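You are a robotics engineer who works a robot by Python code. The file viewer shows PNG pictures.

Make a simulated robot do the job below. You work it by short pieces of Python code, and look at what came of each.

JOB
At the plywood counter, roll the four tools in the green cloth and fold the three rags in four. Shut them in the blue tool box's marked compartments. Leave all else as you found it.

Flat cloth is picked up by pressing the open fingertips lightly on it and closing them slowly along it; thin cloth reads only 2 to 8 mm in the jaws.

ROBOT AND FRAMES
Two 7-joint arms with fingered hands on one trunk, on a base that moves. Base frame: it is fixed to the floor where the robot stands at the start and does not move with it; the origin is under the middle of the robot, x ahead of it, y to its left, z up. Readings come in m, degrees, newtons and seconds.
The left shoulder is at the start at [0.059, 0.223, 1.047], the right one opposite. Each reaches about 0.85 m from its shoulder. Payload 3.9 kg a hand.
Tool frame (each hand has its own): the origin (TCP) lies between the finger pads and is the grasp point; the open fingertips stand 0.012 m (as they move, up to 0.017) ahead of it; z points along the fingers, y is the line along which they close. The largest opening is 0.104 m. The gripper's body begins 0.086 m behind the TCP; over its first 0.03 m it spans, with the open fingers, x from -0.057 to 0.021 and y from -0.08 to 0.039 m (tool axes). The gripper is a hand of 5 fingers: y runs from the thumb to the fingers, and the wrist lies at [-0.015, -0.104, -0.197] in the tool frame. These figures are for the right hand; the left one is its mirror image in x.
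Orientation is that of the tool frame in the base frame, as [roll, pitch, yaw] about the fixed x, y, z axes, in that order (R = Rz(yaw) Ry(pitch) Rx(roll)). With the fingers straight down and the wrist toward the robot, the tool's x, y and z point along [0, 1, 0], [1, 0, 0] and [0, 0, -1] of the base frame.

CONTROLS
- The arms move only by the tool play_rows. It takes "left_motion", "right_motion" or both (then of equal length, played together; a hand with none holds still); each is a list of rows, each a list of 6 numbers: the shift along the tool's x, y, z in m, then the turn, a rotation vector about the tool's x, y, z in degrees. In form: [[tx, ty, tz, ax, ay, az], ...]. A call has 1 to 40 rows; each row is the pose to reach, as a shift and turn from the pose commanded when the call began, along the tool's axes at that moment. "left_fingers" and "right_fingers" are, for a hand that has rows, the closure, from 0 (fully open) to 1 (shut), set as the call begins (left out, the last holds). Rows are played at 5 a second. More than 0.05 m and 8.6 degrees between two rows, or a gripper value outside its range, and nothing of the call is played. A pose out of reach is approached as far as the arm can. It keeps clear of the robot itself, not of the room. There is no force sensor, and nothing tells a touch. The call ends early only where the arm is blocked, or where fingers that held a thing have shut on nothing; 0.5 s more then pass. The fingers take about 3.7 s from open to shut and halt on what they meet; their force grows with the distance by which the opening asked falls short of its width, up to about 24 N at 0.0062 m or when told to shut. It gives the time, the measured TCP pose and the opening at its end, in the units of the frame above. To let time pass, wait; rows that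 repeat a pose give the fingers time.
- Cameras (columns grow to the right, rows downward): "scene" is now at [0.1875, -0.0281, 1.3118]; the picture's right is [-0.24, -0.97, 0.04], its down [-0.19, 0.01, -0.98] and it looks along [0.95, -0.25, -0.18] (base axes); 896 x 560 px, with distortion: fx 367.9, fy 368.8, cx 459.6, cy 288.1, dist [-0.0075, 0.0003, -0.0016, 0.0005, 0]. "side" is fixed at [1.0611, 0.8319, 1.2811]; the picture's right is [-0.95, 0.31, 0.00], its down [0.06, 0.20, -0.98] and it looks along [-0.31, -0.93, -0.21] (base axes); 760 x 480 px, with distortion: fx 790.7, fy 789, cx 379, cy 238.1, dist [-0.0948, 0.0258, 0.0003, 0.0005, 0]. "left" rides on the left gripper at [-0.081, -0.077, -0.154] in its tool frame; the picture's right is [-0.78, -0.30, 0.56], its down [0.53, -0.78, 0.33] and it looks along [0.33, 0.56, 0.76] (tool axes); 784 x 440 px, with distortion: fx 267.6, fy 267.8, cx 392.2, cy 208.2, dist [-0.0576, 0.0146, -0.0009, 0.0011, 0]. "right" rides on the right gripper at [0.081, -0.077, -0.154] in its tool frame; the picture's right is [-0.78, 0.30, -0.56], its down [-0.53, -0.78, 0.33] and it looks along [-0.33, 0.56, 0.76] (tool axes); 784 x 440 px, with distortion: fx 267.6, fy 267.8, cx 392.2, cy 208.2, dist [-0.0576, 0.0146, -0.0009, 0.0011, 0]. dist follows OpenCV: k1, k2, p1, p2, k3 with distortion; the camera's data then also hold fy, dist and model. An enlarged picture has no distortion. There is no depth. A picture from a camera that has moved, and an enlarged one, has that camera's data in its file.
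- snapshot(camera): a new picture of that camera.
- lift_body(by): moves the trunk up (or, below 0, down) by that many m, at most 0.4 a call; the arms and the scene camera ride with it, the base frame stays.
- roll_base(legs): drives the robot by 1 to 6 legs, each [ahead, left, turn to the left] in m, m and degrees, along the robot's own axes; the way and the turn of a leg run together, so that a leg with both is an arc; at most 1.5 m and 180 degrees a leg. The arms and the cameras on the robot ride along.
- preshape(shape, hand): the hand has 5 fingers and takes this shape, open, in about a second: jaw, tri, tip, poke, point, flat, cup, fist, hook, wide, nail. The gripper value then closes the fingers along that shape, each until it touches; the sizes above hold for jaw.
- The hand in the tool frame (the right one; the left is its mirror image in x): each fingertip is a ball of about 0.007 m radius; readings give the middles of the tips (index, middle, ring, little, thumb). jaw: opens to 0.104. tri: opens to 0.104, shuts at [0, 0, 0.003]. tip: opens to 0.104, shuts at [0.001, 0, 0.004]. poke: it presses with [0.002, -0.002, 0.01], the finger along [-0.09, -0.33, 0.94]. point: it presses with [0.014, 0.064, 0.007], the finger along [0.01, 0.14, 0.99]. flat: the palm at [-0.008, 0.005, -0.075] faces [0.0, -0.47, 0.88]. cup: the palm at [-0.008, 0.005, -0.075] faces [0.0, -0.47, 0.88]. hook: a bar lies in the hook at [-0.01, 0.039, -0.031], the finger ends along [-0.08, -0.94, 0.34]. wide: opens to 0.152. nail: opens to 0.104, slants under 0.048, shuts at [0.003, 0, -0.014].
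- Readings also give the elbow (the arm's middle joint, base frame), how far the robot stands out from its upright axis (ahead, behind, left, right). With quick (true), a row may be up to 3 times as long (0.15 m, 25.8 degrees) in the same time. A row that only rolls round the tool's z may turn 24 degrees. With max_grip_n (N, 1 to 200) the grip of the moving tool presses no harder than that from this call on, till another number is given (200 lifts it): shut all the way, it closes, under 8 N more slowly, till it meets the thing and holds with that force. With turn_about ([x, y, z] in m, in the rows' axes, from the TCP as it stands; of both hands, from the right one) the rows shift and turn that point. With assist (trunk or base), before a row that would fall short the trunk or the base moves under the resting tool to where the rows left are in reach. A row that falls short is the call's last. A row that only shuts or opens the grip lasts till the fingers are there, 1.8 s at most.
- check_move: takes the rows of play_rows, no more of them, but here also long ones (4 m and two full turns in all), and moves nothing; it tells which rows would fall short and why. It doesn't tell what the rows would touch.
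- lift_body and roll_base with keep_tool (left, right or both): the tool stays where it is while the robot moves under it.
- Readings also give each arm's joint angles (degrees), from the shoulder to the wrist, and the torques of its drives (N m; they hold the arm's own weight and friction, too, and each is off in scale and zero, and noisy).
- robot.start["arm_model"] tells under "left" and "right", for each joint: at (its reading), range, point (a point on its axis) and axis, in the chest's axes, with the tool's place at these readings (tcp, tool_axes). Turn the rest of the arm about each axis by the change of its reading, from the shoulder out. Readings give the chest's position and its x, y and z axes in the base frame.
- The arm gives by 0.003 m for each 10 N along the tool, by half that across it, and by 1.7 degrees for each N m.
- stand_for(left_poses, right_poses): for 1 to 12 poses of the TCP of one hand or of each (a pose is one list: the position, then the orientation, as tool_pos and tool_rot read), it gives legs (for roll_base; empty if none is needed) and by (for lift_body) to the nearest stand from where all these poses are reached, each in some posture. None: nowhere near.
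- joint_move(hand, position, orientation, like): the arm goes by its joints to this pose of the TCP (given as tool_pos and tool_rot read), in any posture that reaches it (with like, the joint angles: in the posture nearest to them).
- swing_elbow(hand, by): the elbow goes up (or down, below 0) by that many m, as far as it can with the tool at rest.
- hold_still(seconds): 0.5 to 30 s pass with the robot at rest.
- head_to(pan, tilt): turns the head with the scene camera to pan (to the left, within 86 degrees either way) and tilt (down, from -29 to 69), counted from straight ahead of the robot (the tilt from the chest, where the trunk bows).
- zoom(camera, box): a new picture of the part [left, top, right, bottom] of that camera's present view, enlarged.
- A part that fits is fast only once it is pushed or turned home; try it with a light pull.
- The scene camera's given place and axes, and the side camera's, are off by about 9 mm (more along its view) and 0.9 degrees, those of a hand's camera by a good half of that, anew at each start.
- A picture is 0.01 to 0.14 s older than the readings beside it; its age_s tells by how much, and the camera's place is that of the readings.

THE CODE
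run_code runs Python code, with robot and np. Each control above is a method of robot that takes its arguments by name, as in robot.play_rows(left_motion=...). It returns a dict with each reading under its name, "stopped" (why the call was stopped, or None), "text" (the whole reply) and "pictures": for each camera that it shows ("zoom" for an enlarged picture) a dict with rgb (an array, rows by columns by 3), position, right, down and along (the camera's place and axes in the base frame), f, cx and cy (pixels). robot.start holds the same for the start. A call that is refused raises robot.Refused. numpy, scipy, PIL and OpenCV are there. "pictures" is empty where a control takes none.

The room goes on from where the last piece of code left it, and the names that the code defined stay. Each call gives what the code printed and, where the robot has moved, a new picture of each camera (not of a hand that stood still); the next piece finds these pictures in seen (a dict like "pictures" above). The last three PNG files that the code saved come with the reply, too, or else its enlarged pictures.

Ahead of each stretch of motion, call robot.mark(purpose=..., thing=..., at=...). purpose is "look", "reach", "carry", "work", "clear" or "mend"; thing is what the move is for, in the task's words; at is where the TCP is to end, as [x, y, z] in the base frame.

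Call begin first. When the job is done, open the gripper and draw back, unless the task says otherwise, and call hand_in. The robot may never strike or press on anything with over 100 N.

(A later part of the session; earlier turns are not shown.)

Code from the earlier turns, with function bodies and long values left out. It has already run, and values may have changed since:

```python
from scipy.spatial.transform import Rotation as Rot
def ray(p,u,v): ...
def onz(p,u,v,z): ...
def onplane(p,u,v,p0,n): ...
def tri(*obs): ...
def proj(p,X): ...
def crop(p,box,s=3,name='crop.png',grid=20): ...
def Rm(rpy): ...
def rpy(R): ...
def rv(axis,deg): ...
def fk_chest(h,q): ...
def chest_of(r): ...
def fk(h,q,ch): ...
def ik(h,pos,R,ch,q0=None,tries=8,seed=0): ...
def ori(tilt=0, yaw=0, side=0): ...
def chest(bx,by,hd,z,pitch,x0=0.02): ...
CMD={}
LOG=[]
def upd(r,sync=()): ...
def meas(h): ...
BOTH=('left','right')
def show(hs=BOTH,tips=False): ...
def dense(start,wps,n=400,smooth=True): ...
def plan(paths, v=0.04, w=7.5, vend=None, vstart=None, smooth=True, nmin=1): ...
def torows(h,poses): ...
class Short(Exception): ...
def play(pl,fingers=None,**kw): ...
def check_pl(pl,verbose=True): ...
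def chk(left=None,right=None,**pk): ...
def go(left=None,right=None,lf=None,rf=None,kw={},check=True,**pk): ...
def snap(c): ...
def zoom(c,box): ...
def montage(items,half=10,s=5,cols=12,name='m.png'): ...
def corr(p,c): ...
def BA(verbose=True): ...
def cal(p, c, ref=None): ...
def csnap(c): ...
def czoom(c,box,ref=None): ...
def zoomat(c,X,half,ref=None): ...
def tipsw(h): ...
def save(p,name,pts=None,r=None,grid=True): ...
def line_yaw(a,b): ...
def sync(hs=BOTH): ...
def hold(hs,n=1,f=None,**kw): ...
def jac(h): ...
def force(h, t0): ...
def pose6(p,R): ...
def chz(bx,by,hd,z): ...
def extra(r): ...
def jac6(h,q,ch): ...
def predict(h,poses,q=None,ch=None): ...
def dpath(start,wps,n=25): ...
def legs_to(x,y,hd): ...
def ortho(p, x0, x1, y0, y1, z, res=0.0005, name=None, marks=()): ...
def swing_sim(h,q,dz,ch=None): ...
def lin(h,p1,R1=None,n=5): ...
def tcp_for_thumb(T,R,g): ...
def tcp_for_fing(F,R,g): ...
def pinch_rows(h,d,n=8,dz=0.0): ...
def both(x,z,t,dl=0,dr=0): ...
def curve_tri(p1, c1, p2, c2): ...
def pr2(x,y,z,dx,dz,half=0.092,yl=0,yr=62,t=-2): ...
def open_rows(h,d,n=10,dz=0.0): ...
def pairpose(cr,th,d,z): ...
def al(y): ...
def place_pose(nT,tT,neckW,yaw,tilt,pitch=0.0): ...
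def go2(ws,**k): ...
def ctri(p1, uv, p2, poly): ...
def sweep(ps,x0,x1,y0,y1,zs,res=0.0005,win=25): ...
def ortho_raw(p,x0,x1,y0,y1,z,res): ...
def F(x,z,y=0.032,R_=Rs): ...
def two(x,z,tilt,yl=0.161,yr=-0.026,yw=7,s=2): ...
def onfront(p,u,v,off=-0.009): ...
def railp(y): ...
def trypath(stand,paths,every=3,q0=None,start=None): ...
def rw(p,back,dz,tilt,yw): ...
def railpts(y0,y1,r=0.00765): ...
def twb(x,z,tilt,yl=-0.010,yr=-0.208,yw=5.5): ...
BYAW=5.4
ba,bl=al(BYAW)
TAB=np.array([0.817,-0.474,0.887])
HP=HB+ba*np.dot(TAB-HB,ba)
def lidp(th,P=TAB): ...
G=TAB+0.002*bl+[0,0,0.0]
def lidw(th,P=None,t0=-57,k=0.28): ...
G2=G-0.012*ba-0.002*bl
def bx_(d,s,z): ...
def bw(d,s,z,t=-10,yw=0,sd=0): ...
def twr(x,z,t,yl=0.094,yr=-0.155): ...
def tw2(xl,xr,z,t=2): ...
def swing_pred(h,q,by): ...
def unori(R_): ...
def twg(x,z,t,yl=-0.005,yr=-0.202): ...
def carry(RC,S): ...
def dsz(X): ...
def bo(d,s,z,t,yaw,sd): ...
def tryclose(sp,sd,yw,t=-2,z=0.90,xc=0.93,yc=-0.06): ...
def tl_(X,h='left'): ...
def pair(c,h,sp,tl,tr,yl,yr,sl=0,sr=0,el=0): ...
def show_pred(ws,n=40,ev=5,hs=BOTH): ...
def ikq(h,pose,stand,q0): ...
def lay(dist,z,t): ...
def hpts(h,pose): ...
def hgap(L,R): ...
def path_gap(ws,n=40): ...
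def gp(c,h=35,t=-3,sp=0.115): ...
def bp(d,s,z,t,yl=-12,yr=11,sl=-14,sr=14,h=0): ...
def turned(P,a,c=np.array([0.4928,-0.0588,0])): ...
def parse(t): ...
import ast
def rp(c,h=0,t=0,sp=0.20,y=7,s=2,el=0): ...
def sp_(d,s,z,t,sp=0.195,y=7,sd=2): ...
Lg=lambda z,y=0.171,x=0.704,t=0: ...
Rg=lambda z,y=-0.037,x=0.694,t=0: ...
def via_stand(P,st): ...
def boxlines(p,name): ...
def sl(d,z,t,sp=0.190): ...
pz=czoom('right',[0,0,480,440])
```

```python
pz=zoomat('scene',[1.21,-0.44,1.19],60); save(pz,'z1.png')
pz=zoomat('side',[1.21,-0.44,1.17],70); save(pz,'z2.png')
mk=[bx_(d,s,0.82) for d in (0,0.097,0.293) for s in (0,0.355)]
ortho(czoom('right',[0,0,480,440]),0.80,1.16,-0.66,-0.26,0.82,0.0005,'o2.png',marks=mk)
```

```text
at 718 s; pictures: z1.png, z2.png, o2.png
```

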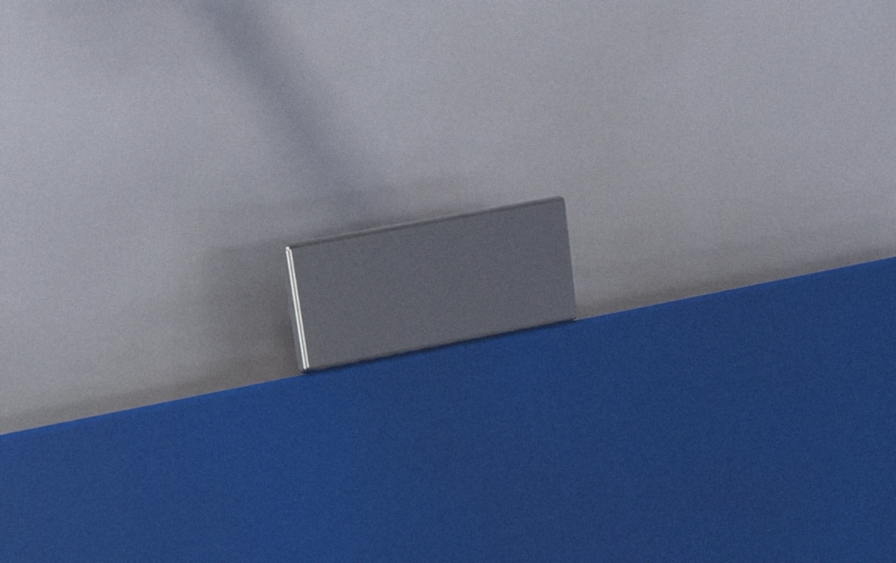

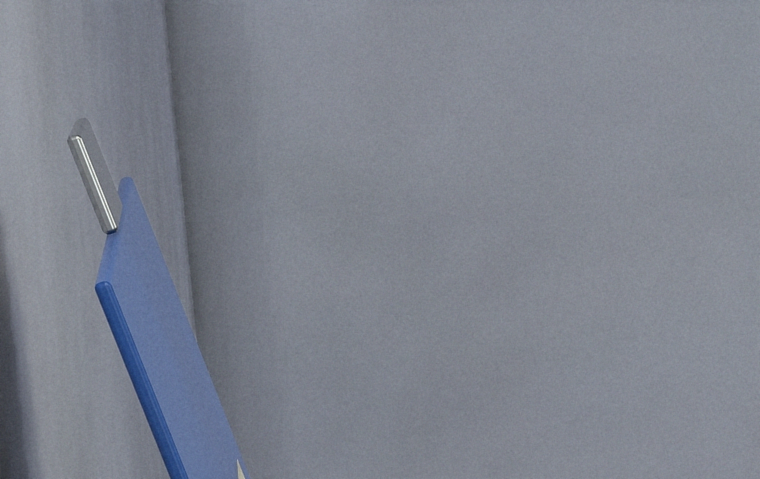

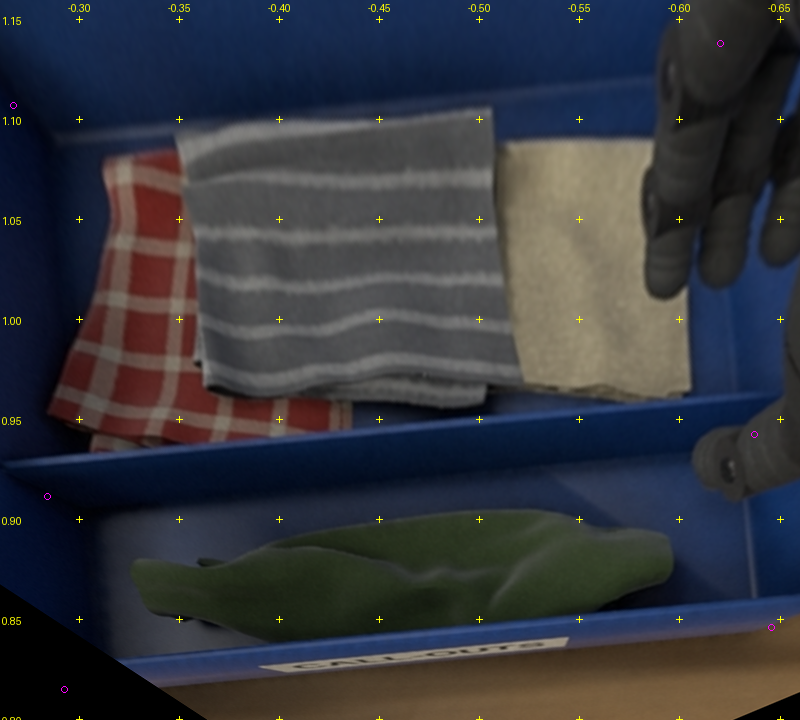

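```python
print(HP,ba,BYAW,TAB)
ps=zoomat('scene',[1.21,-0.44,1.19],60); pq=zoomat('side',[1.21,-0.44,1.17],70)
print('tab top left',tri((ps,287,246),(pq,74,138)),'top right',tri((ps,563,197),(pq,84,119)),'root left',tri((ps,303,372),(pq,110,232)))
for th in (100,103,105,107): print(th,lidp(th),lidp(th,G2))
def lw(th,yaw=5.4,t0=-57,k=0.2,P=None): return (lidp(th,G2 if P is None else P),ori(t0+k*th,yaw))
for yaw in (5.4,-5):
    ws=[(np.array([0.98,-0.53,1.08]),ori(-20,8)),(np.array([1.10,-0.48,1.20]),ori(-32,yaw)),(np.array([1.17,-0.45,1.23]),ori(-35,yaw)),(np.array([1.20,-0.452,1.229]),ori(-36,yaw)),(np.array([1.214,-0.450,1.208]),ori(-36,yaw)),(np.array([1.208,-0.449,1.190]),ori(-36,yaw))]+[lw(t,yaw) for t in (90,75,60,45,30,15,0)]
    out=predict('right',dpath(CMD['right'],ws,n=60))
    print(yaw)
    for o in out[::4]+[out[-1]]: print('   ',np.round(o[0]),np.round(o[1],3),np.round(o[2],3),round(o[3],4))
    print(chk(right=ws,v=0.04))
```

```text
[ 1.1327 -0.4442  0.884 ] [-0.0941  0.9956  0.    ] 5.4 [ 0.817 -0.474  0.887]
tab top left (array([ 1.2153, -0.3995,  1.2023]), [0.0001, 0.0001]) top right (array([ 1.2219, -0.4776,  1.2027]), [0.0001, 0.0001]) root left (array([ 1.2084, -0.3994,  1.1763]), [0.0001, 0.0001])
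100 [ 1.1905 -0.4387  1.1958] [ 1.1916 -0.4506  1.1958]
103 [ 1.2067 -0.4372  1.1923] [ 1.2078 -0.4491  1.1923]
105 [ 1.2173 -0.4362  1.1895] [ 1.2185 -0.4481  1.1895]
107 [ 1.2279 -0.4352  1.1864] [ 1.229  -0.4471  1.1864]
5.4
    [ 65.  60. -59.  81.  91. -54. -19.] [ 0.49  -0.59   1.101] [ 0.79  -0.626  1.119] 0.0
    [ 70.  59. -58.  85.  87. -54. -10.] [ 0.499 -0.591  1.115] [ 0.796 -0.602  1.172] 0.0
    [ 75.  55. -57.  86.  82. -53.  -3.] [ 0.522 -0.587  1.127] [ 0.812 -0.576  1.217] 0.0
    [ 81.  49. -56.  82.  77. -53.   1.] [ 0.559 -0.575  1.141] [ 0.838 -0.554  1.257] 0.0
    [ 86.  40. -56.  74.  73. -52.   3.] [ 0.604 -0.553  1.16 ] [ 0.876 -0.532  1.294] 0.0
    [ 91.  30. -57.  61.  71. -48.   1.] [ 0.651 -0.517  1.181] [ 0.922 -0.506  1.318] 0.0
    [ 97.  15. -55.  37.  74. -43. -12.] [ 0.704 -0.451  1.213] [ 0.981 -0.484  1.331] 0.0
    [102.   0. -46.   2.  87. -37. -42.] [ 0.734 -0.374  1.244] [ 1.013 -0.485  1.289] 0.0068
    [103.   4. -43.   2.  90. -39. -48.] [ 0.725 -0.394  1.253] [ 0.995 -0.522  1.305] 0.0743
    [103.   8. -38.   2.  92. -41. -55.] [ 0.714 -0.418  1.251] [ 0.974 -0.566  1.3  ] 0.14
    [100.  14. -29.   2.  94. -44. -66.] [ 0.701 -0.449  1.235] [ 0.948 -0.621  1.267] 0.201
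    [ 93.  20. -16.   2.  95. -48. -80.] [ 0.682 -0.483  1.199] [ 0.912 -0.681  1.195] 0.2507
    [ 81.  26.   3.   2.  94. -55. -97.] [ 0.654 -0.512  1.139] [ 0.858 -0.728  1.079] 0.28
    [  66.   29.   27.    2.   88.  -63. -113.] [ 0.617 -0.522  1.066] [ 0.79  -0.737  0.94 ] 0.2815
    [  52.   28.   52.    2.   79.  -70. -127.] [ 0.582 -0.508  1.001] [ 0.726 -0.703  0.82 ] 0.2542
    [  44.   25.   68.    2.   71.  -75. -135.] [ 0.561 -0.49   0.964] [ 0.69  -0.665  0.753] 0.2194
check 29 rows: right hand would fall short: row 13 (row 13: the arm is stretched; short by 0.01 m and 0.0 degrees; another posture of the arm reaches the last pose; with assist the robot looks for a place from which the rows are in reach)
False
-5
    [ 65.  60. -59.  81.  91. -54. -19.] [ 0.49  -0.59   1.101] [ 0.79  -0.626  1.119] 0.0
    [ 70.  59. -58.  85.  87. -54. -10.] [ 0.499 -0.591  1.115] [ 0.796 -0.602  1.172] 0.0
    [ 75.  55. -57.  86.  82. -53.  -3.] [ 0.522 -0.587  1.127] [ 0.812 -0.576  1.217] 0.0
    [ 81.  49. -57.  84.  73. -53.   7.] [ 0.558 -0.576  1.141] [ 0.836 -0.544  1.257] 0.0
    [ 87.  41. -58.  78.  62. -53.  16.] [ 0.604 -0.553  1.161] [ 0.873 -0.508  1.294] 0.0
    [ 92.  30. -59.  67.  54. -51.  21.] [ 0.652 -0.517  1.182] [ 0.919 -0.471  1.318] 0.0
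    [ 97.  16. -60.  45.  55. -44.  14.] [ 0.701 -0.456  1.209] [ 0.978 -0.448  1.331] 0.0
    [ 94.  12. -60.  37.  56. -37.  10.] [ 0.715 -0.435  1.195] [ 1.003 -0.447  1.288] 0.0
    [ 88.  30. -59.  70.  45. -44.  28.] [ 0.655 -0.514  1.163] [ 0.924 -0.453  1.288] 0.0
    [ 81.  42. -56.  92.  40. -47.  38.] [ 0.593 -0.557  1.138] [ 0.849 -0.46   1.269] 0.0
    [ 72.  55. -53. 108.  35. -46.  46.] [ 0.524 -0.585  1.117] [ 0.777 -0.466  1.234] 0.0
    [ 59.  66. -49. 121.  24. -40.  57.] [ 0.449 -0.596  1.106] [ 0.714 -0.472  1.184] 0.0
    [ 37.  76. -41. 128.  -1. -32.  78.] [ 0.383 -0.594  1.108] [ 0.662 -0.476  1.121] 0.0
    [ 11.  79. -31. 129. -37. -31. 108.] [ 0.346 -0.586  1.106] [ 0.624 -0.479  1.048] 0.0
    [ -3.  73. -28. 123. -68. -32. 127.] [ 0.33  -0.57   1.068] [ 0.602 -0.481  0.969] 0.0
    [ -5.  65. -31. 114. -87. -33. 139.] [ 0.326 -0.551  1.028] [ 0.595 -0.482  0.907] 0.0
check 29 rows: every row is in reach
True
at 718 s; pictures: scene, side, 1579_zoom.png, 1581_zoom.png
```

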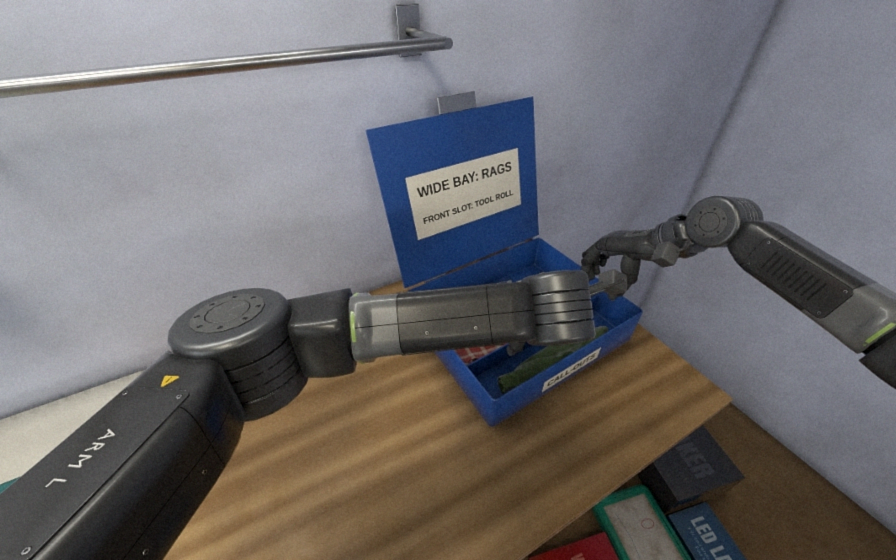

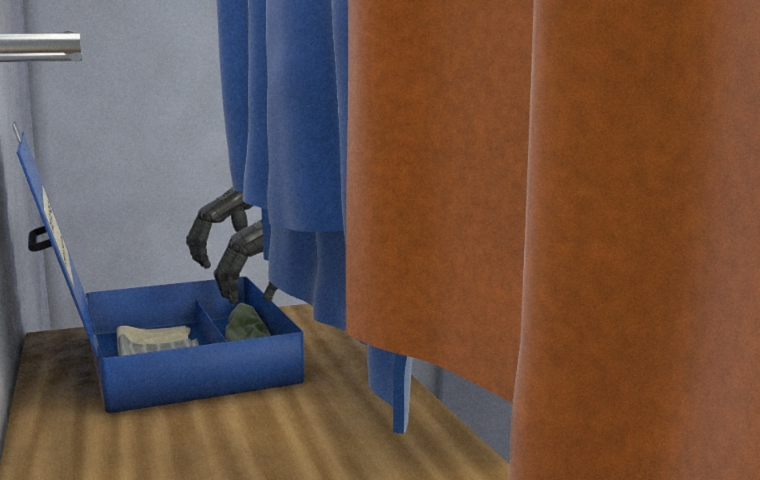

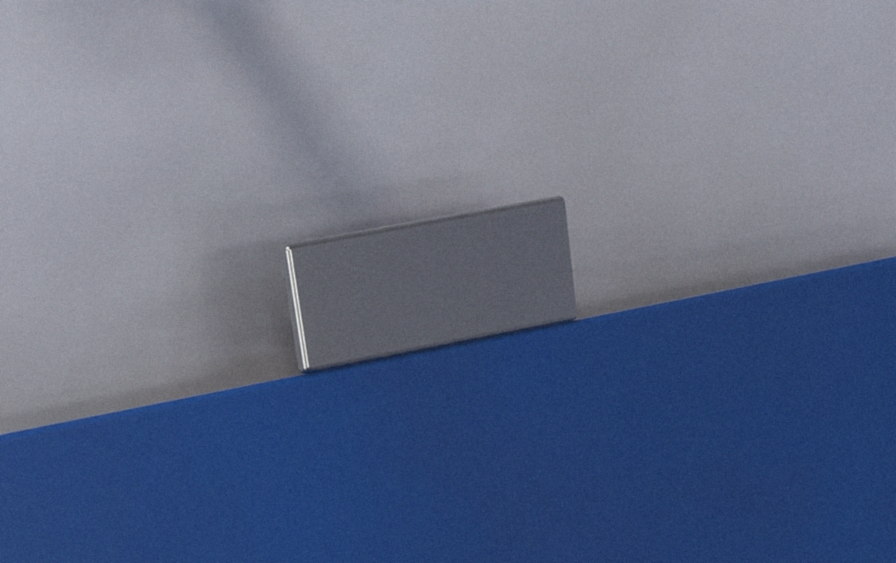

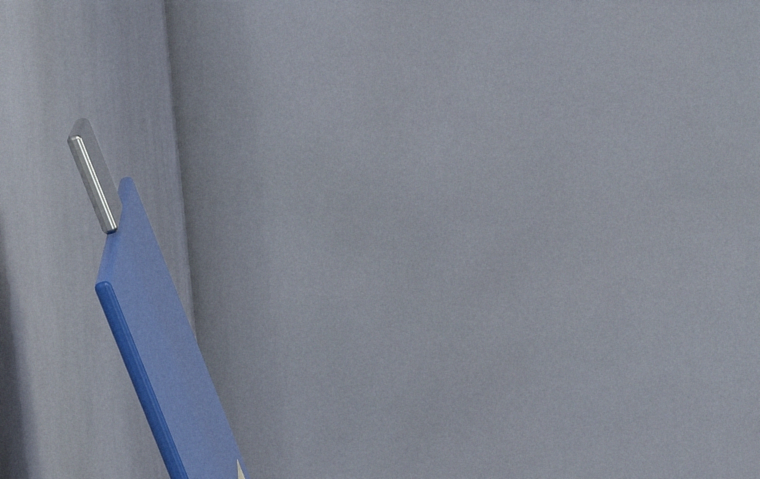

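```python
G3=G-0.021*ba+np.array([0.001,0,0])
yG=lidp(105,G3)[1]; print(G3,dsz(G3),lidp(105,G3))
def lw3(th,dr=0):
    t=np.interp(th,[0,78,105],[-57,-35,-36]); yw=np.interp(th,[0,80,105],[5.4,5.4,-1])
    return (lidp(th,G3+dr*np.array([0.9956,0.094,0])),ori(t,yw))
Rapp=[(np.array([0.97,-0.545,1.07]),ori(-19,7,2)),(np.array([1.09,-0.49,1.19]),ori(-31,1)),(np.array([1.165,yG-0.002,1.224]),ori(-36,-1))]
Rin=[(np.array([1.198,yG,1.222]),ori(-36,-1)),(np.array([1.215,yG,1.205]),ori(-36,-1)),(np.array([1.2145,yG,1.184]),ori(-36,-1))]
Rarc=[lw3(100,0.005),lw3(92,0.002)]+[lw3(t) for t in (80,68,56,44,32,20,10,0)]
Lout=[(np.array([0.87,-0.26,0.965]),ori(-9,-8,-2)),(np.array([0.84,-0.13,0.978]),ori(-12,-15,0)),(np.array([0.82,-0.05,0.98]),ori(-14,-18,0))]
print(path_gap(list(zip(Lout,Rapp))))
out=predict('left',dpath(CMD['left'],Lout,n=20))
for o in out[::6]+[out[-1]]: print('  L ',np.round(o[0]),np.round(o[1],3),np.round(o[2],3),round(o[3],4))
out=predict('right',dpath(CMD['right'],Rapp+Rin+Rarc,n=60))
for o in out[::4]+[out[-1]]: print('  R ',np.round(o[0]),np.round(o[1],3),np.round(o[2],3),round(o[3],4))
for P in Rin: print('cam',np.round(P[0]+P[1]@np.array([0.081,-0.077,-0.154]),3))
if chk(right=Rapp+Rin+Rarc,v=0.04):
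    robot.mark(purpose='reach',thing='lid of the blue tool box',at=[1.2145,float(yG),1.184])
    go(left=Lout,right=Rapp,rf=0.655,v=0.04,vend=0.012)
    show(BOTH,True)
    pz=zoomat('side',[1.19,-0.44,1.21],95); save(pz,'z2.png')
```

```text
[ 0.822  -0.4947  0.887 ] [-0.0111  0.2024  0.887 ] [ 1.2185 -0.4572  1.1867]
(0, 40, array([0.051, 0.   , 0.   ]))
  L  [  81.   -9.  -89.   82.   37. -101.  105.] [ 0.852 -0.032  1.116] [ 0.763 -0.322  1.119] 0.0
  L  [  84.    6.  -88.  110.   38. -109.  107.] [0.89  0.045 1.127] [ 0.74  -0.218  1.143] 0.0
  L  [  84.   19.  -89.  132.   38. -114.  108.] [0.905 0.121 1.132] [ 0.715 -0.114  1.149] 0.0
  L  [  75.   31.  -83.  144.   28. -115.   97.] [0.894 0.192 1.09 ] [ 0.714 -0.046  1.141] 0.0455
  L  [  68.   33.  -78.  144.   23. -115.   90.] [0.882 0.204 1.061] [ 0.72  -0.04   1.137] 0.0619
  R  [ 65.  60. -59.  81.  91. -54. -19.] [ 0.49  -0.59   1.101] [ 0.79  -0.626  1.119] 0.0
  R  [ 70.  59. -57.  84.  88. -54. -11.] [ 0.498 -0.591  1.116] [ 0.795 -0.61   1.173] 0.0
  R  [ 75.  56. -56.  84.  84. -53.  -4.] [ 0.52  -0.588  1.127] [ 0.809 -0.589  1.218] 0.0
  R  [ 81.  50. -56.  81.  77. -53.   3.] [ 0.557 -0.576  1.142] [ 0.836 -0.561  1.258] 0.0
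  R  [ 87.  41. -57.  75.  69. -52.   8.] [ 0.603 -0.554  1.161] [ 0.875 -0.528  1.292] 0.0
  R  [ 91.  31. -58.  64.  63. -48.  11.] [ 0.65  -0.518  1.181] [ 0.92  -0.494  1.315] 0.0
  R  [ 96.  17. -58.  42.  63. -41.   3.] [ 0.7   -0.457  1.206] [ 0.98  -0.469  1.322] 0.0
  R  [ 95.  10. -56.  28.  69. -35.  -9.] [ 0.72  -0.425  1.201] [ 1.008 -0.471  1.283] 0.0
  R  [ 89.  28. -58.  61.  65. -43.   6.] [ 0.66  -0.509  1.171] [ 0.935 -0.491  1.296] 0.0
  R  [ 84.  42. -55.  81.  66. -46.  12.] [ 0.599 -0.556  1.151] [ 0.864 -0.506  1.289] 0.0
  R  [ 75.  55. -53.  99.  62. -41.  20.] [ 0.524 -0.586  1.128] [ 0.791 -0.513  1.251] 0.0
  R  [ 63.  68. -50. 112.  55. -29.  29.] [ 0.444 -0.599  1.119] [ 0.726 -0.519  1.198] 0.0
  R  [ 38.  78. -38. 120.  30. -15.  51.] [ 0.377 -0.595  1.117] [ 0.672 -0.524  1.132] 0.0
  R  [ -4.  70.  -6. 121.   4.  -6.  63.] [ 0.332 -0.568  1.061] [ 0.632 -0.528  1.055] 0.0
  R  [-14.  56.  -1. 115.  -3.   5.  56.] [ 0.306 -0.52   0.993] [ 0.608 -0.53   0.972] 0.0
  R  [-14.  46.  -2. 107.  -7.  15.  50.] [ 0.306 -0.483  0.952] [ 0.602 -0.531  0.907] 0.0
cam [ 1.047 -0.374  1.301]
cam [ 1.064 -0.374  1.284]
cam [ 1.063 -0.374  1.263]
check 29 rows: every row is in reach
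check 13 rows: left hand would fall short: row 10, 11, 12, 13 (row 10: joint 4 at its end (1 is at the shoulder); short by 0.015 m and 1.0 degrees; the last pose is in reach with the trunk moved by -0.25 m; with assist the robot looks for a place from which the rows are in reach)
Traceback (most recent call last):
  File "code270", line 19, in <module>
    go(left=Lout,right=Rapp,rf=0.655,v=0.04,vend=0.012)
    ~~^^^^^^^^^^^^^^^^^^^^^^^^^^^^^^^^^^^^^^^^^^^^^^^^^
  File "code13", line 32, in go
    if check and not check_pl(pl,False): raise Short('not played')
                                         ^^^^^^^^^^^^^^^^^^^^^^^^^
Short: not played
at 718 s; pictures: scene, side
```

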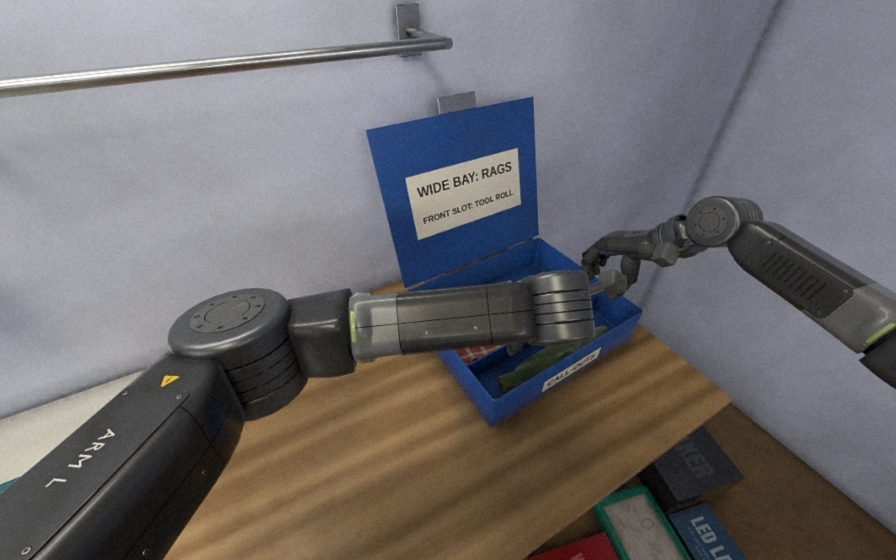

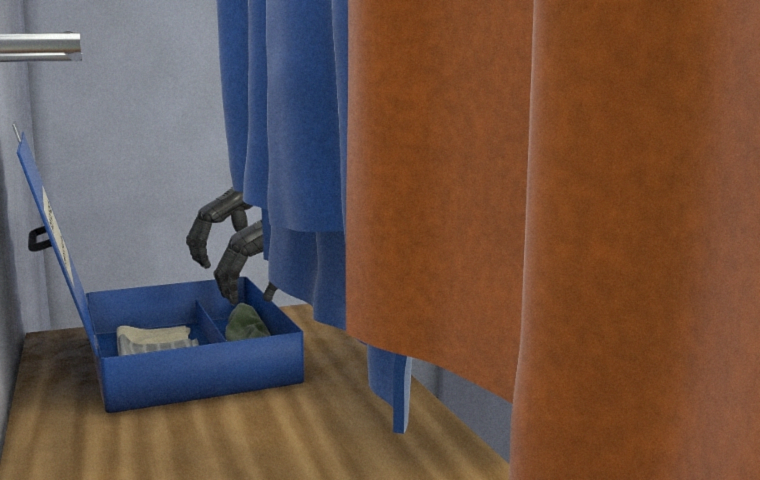

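```python
def lw3(th,dr=0):
    t=np.interp(th,[0,78,105],[-55,-35,-36]); yw=np.interp(th,[0,45,80,105],[-5,-5,-1,-1])
    return (lidp(th,G3+dr*np.array([0.9956,0.094,0])),ori(t,yw))
Rarc=[lw3(100,0.005),lw3(92,0.002)]+[lw3(t) for t in (80,68,56,44,32,20,10,0)]
Lout=[(np.array([0.89,-0.27,0.95]),ori(-8,-9,-2)),(np.array([0.895,-0.16,0.952]),ori(-9,-19,0)),(np.array([0.90,-0.085,0.94]),ori(-10,-26,0))]
print(path_gap(list(zip(Lout,Rapp))))
out=predict('left',dpath(CMD['left'],Lout,n=20))
for o in out[::6]+[out[-1]]: print('  L ',np.round(o[0]),np.round(o[1],3),np.round(o[2],3),round(o[3],4))
out=predict('right',dpath(CMD['right'],Rapp+Rin+Rarc,n=60))
for o in out[28::4]+[out[-1]]: print('  R ',np.round(o[0]),np.round(o[1],3),np.round(o[2],3),round(o[3],4))
if chk(right=Rapp+Rin+Rarc,v=0.04):
    robot.mark(purpose='reach',thing='lid of the blue tool box',at=[1.2145,float(yG),1.184])
    go(left=Lout,right=Rapp,rf=0.655,v=0.04,vend=0.012)
    show(BOTH,True)
    pz=zoomat('side',[1.19,-0.44,1.21],95); save(pz,'z2.png')
```

```text
(0, 40, array([0.051, 0.   , 0.   ]))
  L  [  81.   -9.  -89.   82.   37. -101.  105.] [ 0.852 -0.032  1.116] [ 0.763 -0.322  1.119] 0.0
  L  [  83.    7.  -89.  105.   37. -103.  103.] [0.891 0.05  1.123] [ 0.764 -0.226  1.13 ] 0.0
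  L  [  84.   23.  -91.  123.   36. -100.   99.] [0.906 0.143 1.129] [ 0.771 -0.129  1.131] 0.0
  L  [ 83.  43. -94. 137.  31. -88.  91.] [0.887 0.255 1.134] [ 0.781 -0.028  1.12 ] 0.0
  L  [ 83.  47. -94. 138.  30. -85.  89.] [0.879 0.276 1.135] [ 0.783 -0.012  1.116] 0.0
  R  [ 95.  10. -57.  29.  68. -35.  -7.] [ 0.719 -0.426  1.2  ] [ 1.008 -0.47   1.283] 0.0
  R  [ 90.  29. -60.  63.  58. -44.  15.] [ 0.659 -0.51   1.173] [ 0.934 -0.477  1.296] 0.0
  R  [ 86.  41. -58.  85.  54. -49.  26.] [ 0.6   -0.555  1.155] [ 0.862 -0.482  1.289] 0.0
  R  [ 77.  54. -55. 103.  47. -47.  37.] [ 0.53  -0.585  1.132] [ 0.789 -0.483  1.253] 0.0
  R  [ 65.  66. -52. 118.  35. -41.  50.] [ 0.456 -0.598  1.118] [ 0.724 -0.483  1.201] 0.0
  R  [ 45.  76. -46. 126.  11. -32.  71.] [ 0.389 -0.597  1.118] [ 0.67  -0.485  1.136] 0.0
  R  [ 20.  81. -37. 128. -29. -29. 104.] [ 0.351 -0.59   1.119] [ 0.63  -0.488  1.06 ] 0.0
  R  [  4.  77. -35. 122. -63. -32. 127.] [ 0.339 -0.579  1.088] [ 0.607 -0.49   0.978] 0.0
  R  [  0.  69. -37. 114. -82. -34. 139.] [ 0.337 -0.563  1.046] [ 0.6   -0.49   0.915] 0.0
check 29 rows: every row is in reach
t=721.4 stopped=None base=[0.484, -0.0531, -19.9] chest=[0.4686, -0.052, 1.1759]
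 left pos=[0.9013, -0.0843, 0.9399] rot=[170.1, 0.1, 64.0] gap=0.0389 err=[ 1.3  0.7 -0.1] 0.1deg q=[83.3, 47.0, -94.7, 138.6, 30.4, -85.1, 89.5] elbow=[0.878, 0.277, 1.137]
   tips=[[0.9232, -0.1024, 0.9405], [0.9301, -0.0862, 0.9404], [0.9388, -0.0711, 0.9435], [0.945, -0.0582, 0.9571], [0.8767, -0.0722, 0.9315]] tq=[16.92, 0.62, 5.53, 0.71, -0.8, 0.16, 0.0]
 right pos=[1.1658, -0.4587, 1.2245] rot=[144.0, 0.2, 88.9] gap=0.0366 err=[0.8 0.5 0.5] 0.2deg q=[94.8, 20.8, -58.8, 49.8, 61.1, -43.0, 8.1] elbow=[0.687, -0.475, 1.2]
   tips=[[1.1881, -0.4529, 1.2356], [1.189, -0.4705, 1.2366], [1.1865, -0.4869, 1.2392], [1.1807, -0.501, 1.2509], [1.1464, -0.4582, 1.2065]] tq=[28.4, 0.5, 4.09, 1.0, -0.12, 0.93, 0.06]
at 721 s; pictures: scene, right, left, side, z2.png
```

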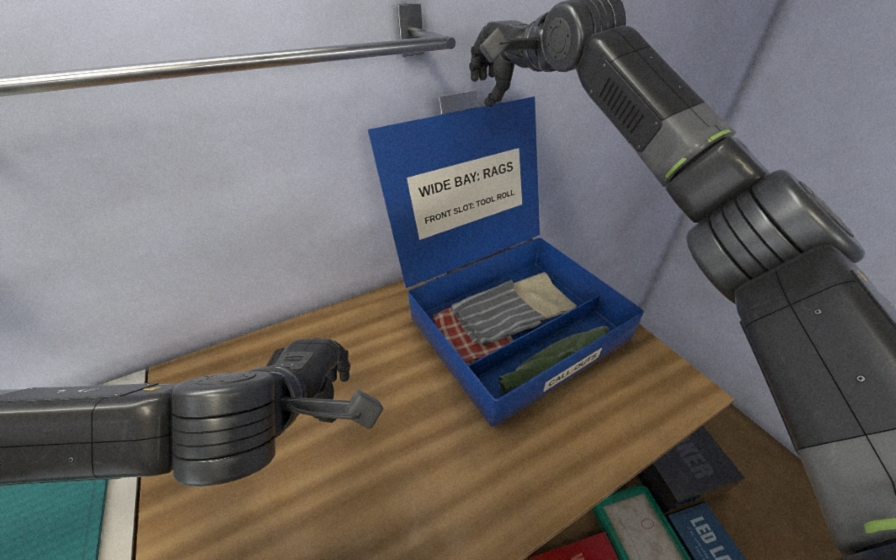

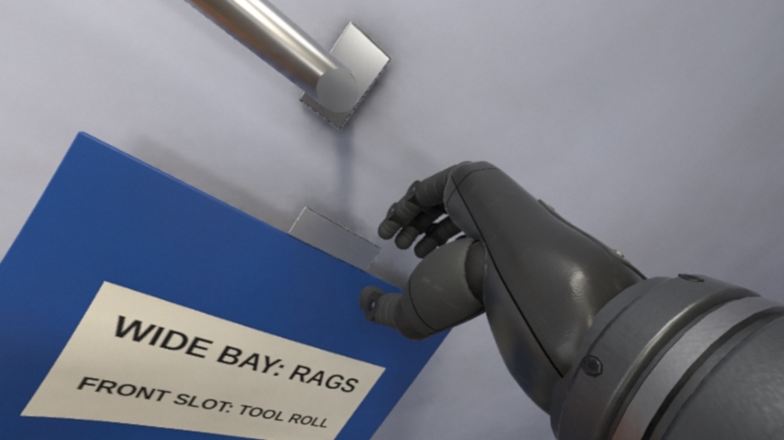

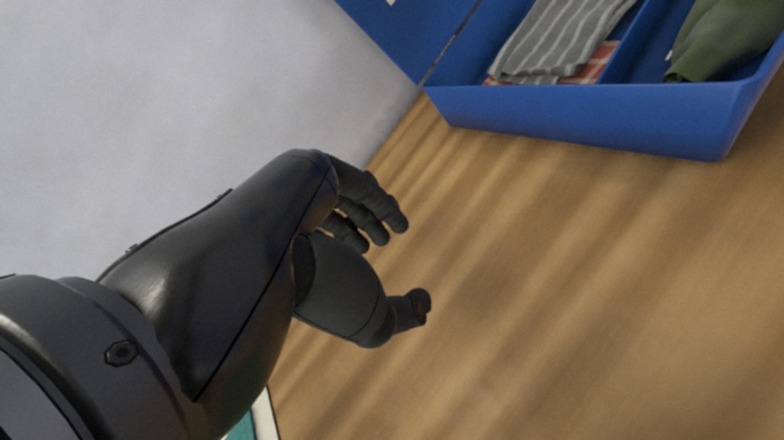

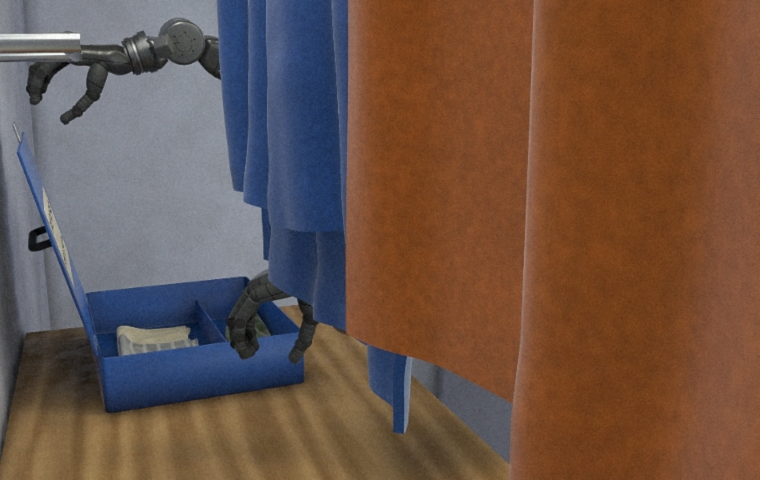

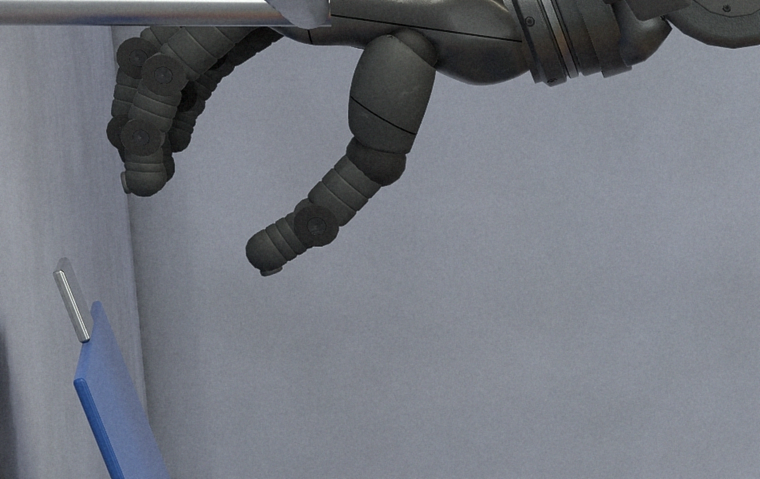

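```python
pz=zoomat('scene',bx_(0.14,0.18,0.84),130); save(pz,'z1.png')
go(right=Rin,v=0.014,vstart=0.012,vend=0.005)
show(('right',),True)
pz=zoomat('side',[1.20,-0.44,1.20],70); save(pz,'z2.png')
```

```text
t=723.9 stopped=None base=[0.484, -0.0531, -19.9] chest=[0.469, -0.0516, 1.1759]
 right pos=[1.2157, -0.4566, 1.1839] rot=[144.0, 0.2, 88.9] gap=0.0366 err=[ 1.2  0.6 -0.1] 0.2deg q=[95.7, 7.5, -54.4, 23.6, 68.7, -34.4, -11.5] elbow=[0.725, -0.411, 1.207]
   tips=[[1.238, -0.4508, 1.195], [1.2389, -0.4684, 1.196], [1.2364, -0.4848, 1.1986], [1.2306, -0.4989, 1.2103], [1.1963, -0.4561, 1.1659]] tq=[30.6, 0.19, 2.51, 2.2, 0.17, 0.93, 0.09]
at 724 s; pictures: scene, right, side, z1.png, z2.png
```

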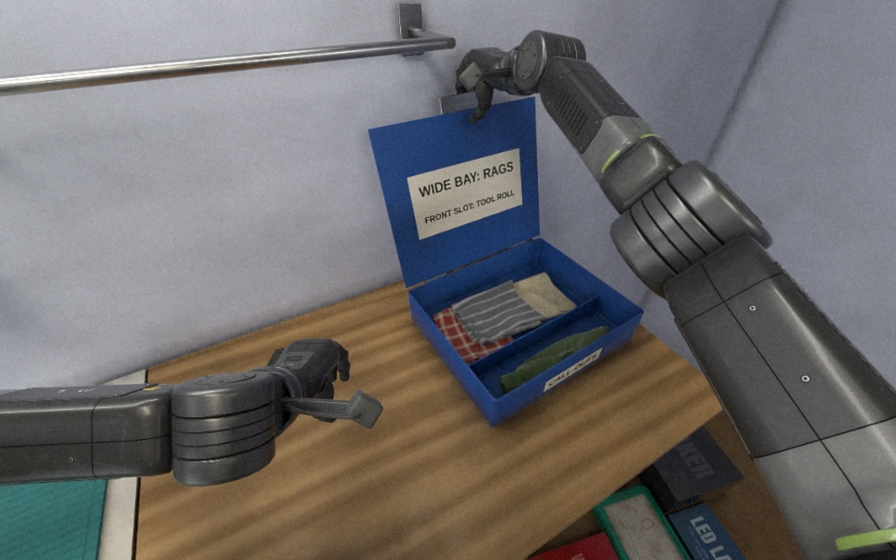

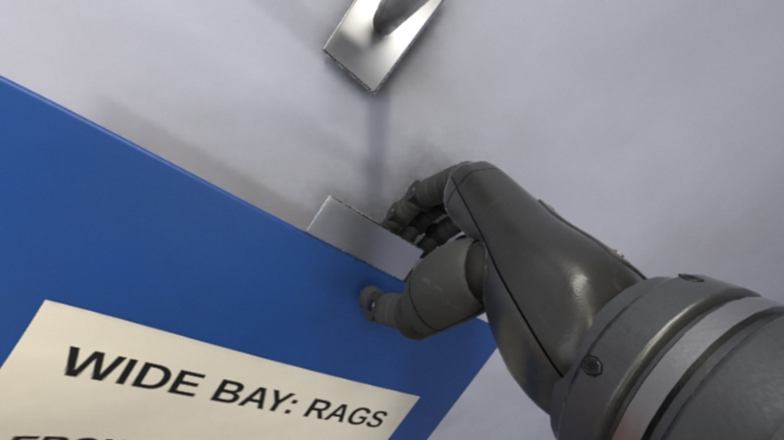

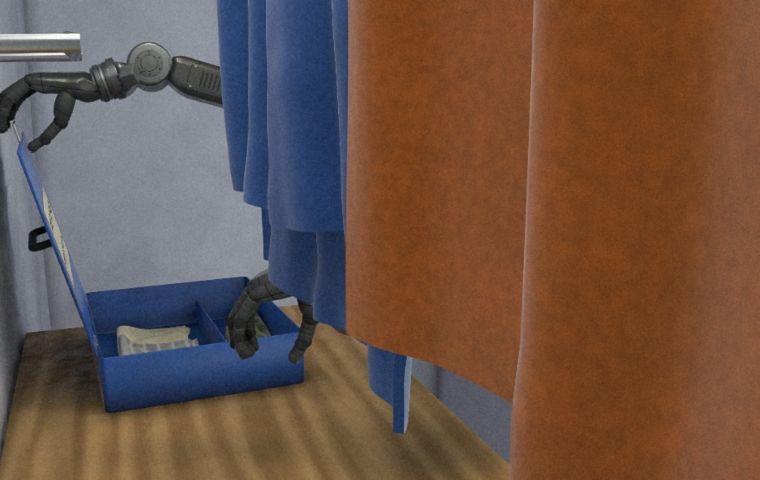

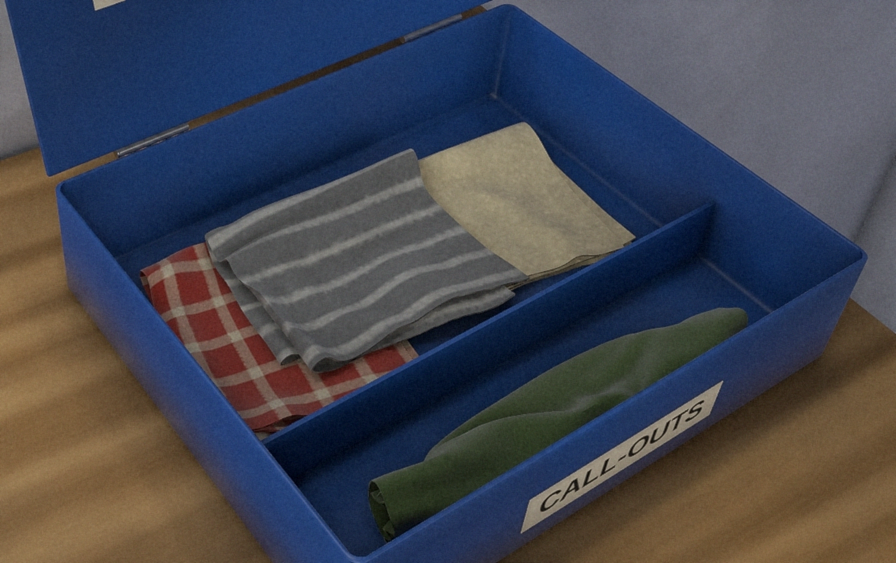

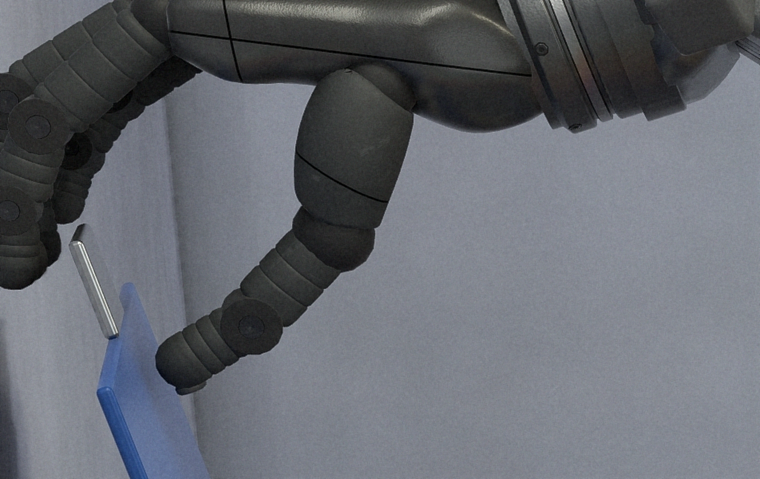

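```python
robot.mark(purpose='work',thing='lid of the blue tool box',at=list(map(float,G3)))
go(right=[lw3(100,0.004),lw3(92,0.002),lw3(84,0.001),lw3(74)],rf=0.835,v=0.02,vstart=0.004,vend=0.015,kw=dict(max_grip_n=10))
show(('right',),True)
pz=zoomat('side',CMD['right'][0],90); save(pz,'z2.png')
```

```text
t=727.0 stopped=None base=[0.484, -0.0531, -19.9] chest=[0.4679, -0.0524, 1.1755]
 right pos=[1.0517, -0.4729, 1.1867] rot=[144.3, 0.2, 88.4] gap=0.0178 err=[ 0.3  0.1 -0.1] 0.4deg q=[85.7, 43.7, -59.1, 87.6, 54.0, -48.6, 27.4] elbow=[0.588, -0.561, 1.157]
   tips=[[1.0656, -0.4675, 1.1925], [1.0665, -0.4843, 1.1927], [1.0637, -0.5012, 1.1959], [1.0577, -0.5156, 1.2073], [1.0375, -0.472, 1.1732]] tq=[23.57, 0.32, 5.66, -0.1, -0.52, 1.03, 0.11]
at 727 s; pictures: scene, right, side, z2.png
```

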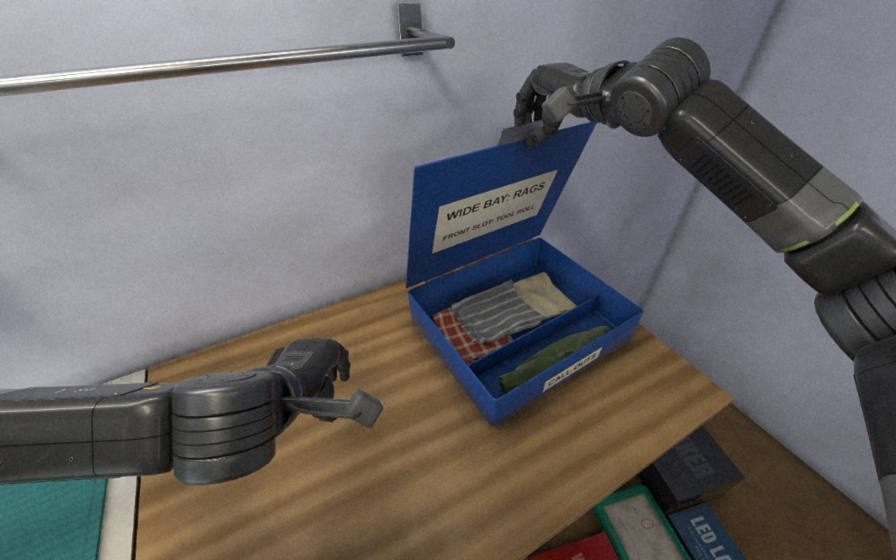

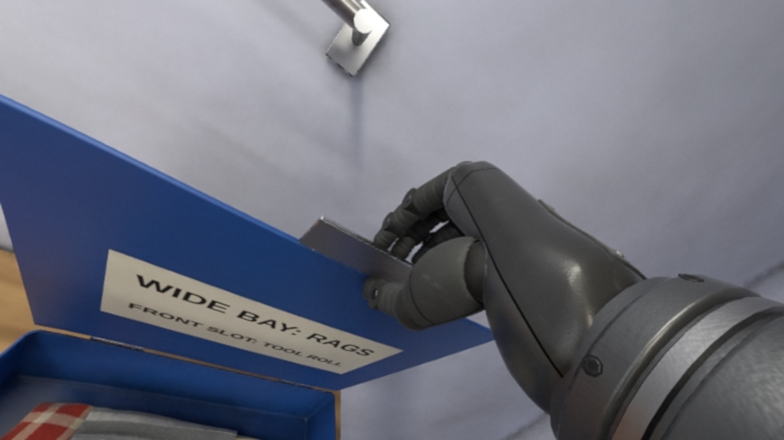

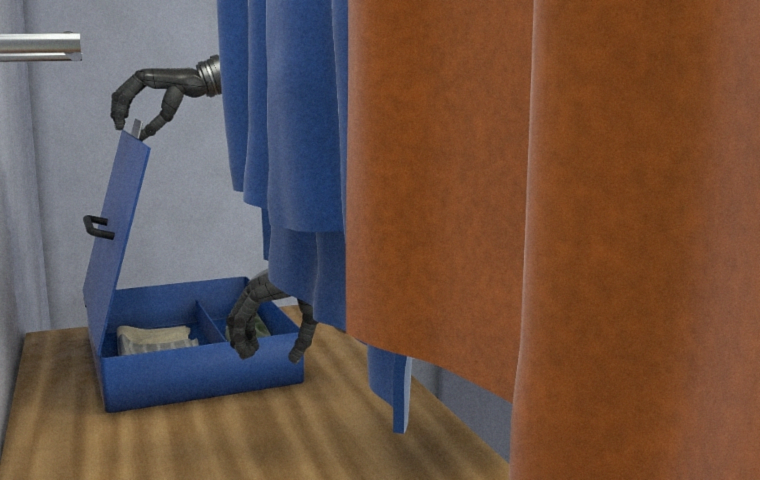

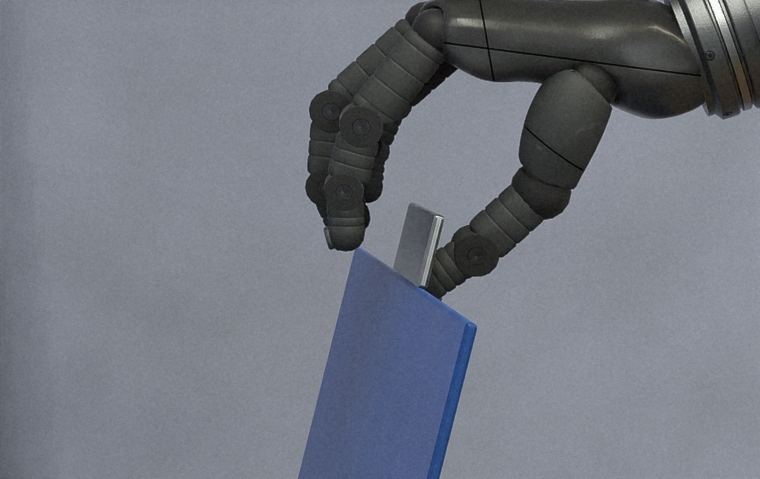

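```python
wsR=[lw3(t) for t in (64,54,44,34,24,15,7,0)]
pl_=plan({'right':wsR},v=0.028,vstart=0.015,vend=0.005)
print(np.round([np.linalg.norm(np.cross(p-HP,ba)) for p,_ in pl_['right']],4))
if check_pl(pl_):
    play(pl_)
    show(('right',),True)
    pz=zoomat('side',bx_(0.12,0.1,0.88),150); save(pz,'z2.png')
```

```text
[0.3141 0.3141 0.3142 0.3141 0.3142 0.3141 0.3142 0.3142 0.3141 0.3142 0.3142 0.3141 0.3143 0.314  0.3141 0.3141]
check 16 rows: every row is in reach
t=730.8 stopped=None base=[0.484, -0.0531, -19.9] chest=[0.4661, -0.0522, 1.1763]
 right pos=[0.8214, -0.494, 0.8881] rot=[124.9, 0.0, 84.9] gap=0.0166 err=[-0.6  0.7  1.1] 0.1deg q=[4.3, 70.7, -42.5, 114.0, -81.1, -36.7, 139.1] elbow=[0.342, -0.568, 1.055]
   tips=[[0.8329, -0.4892, 0.8982], [0.8326, -0.506, 0.8987], [0.8279, -0.5227, 0.9009], [0.8176, -0.5364, 0.9098], [0.8145, -0.4937, 0.8751]] tq=[8.12, 12.13, 4.59, 1.81, -0.57, -0.59, 0.09]
at 731 s; pictures: scene, right, side, z2.png
```

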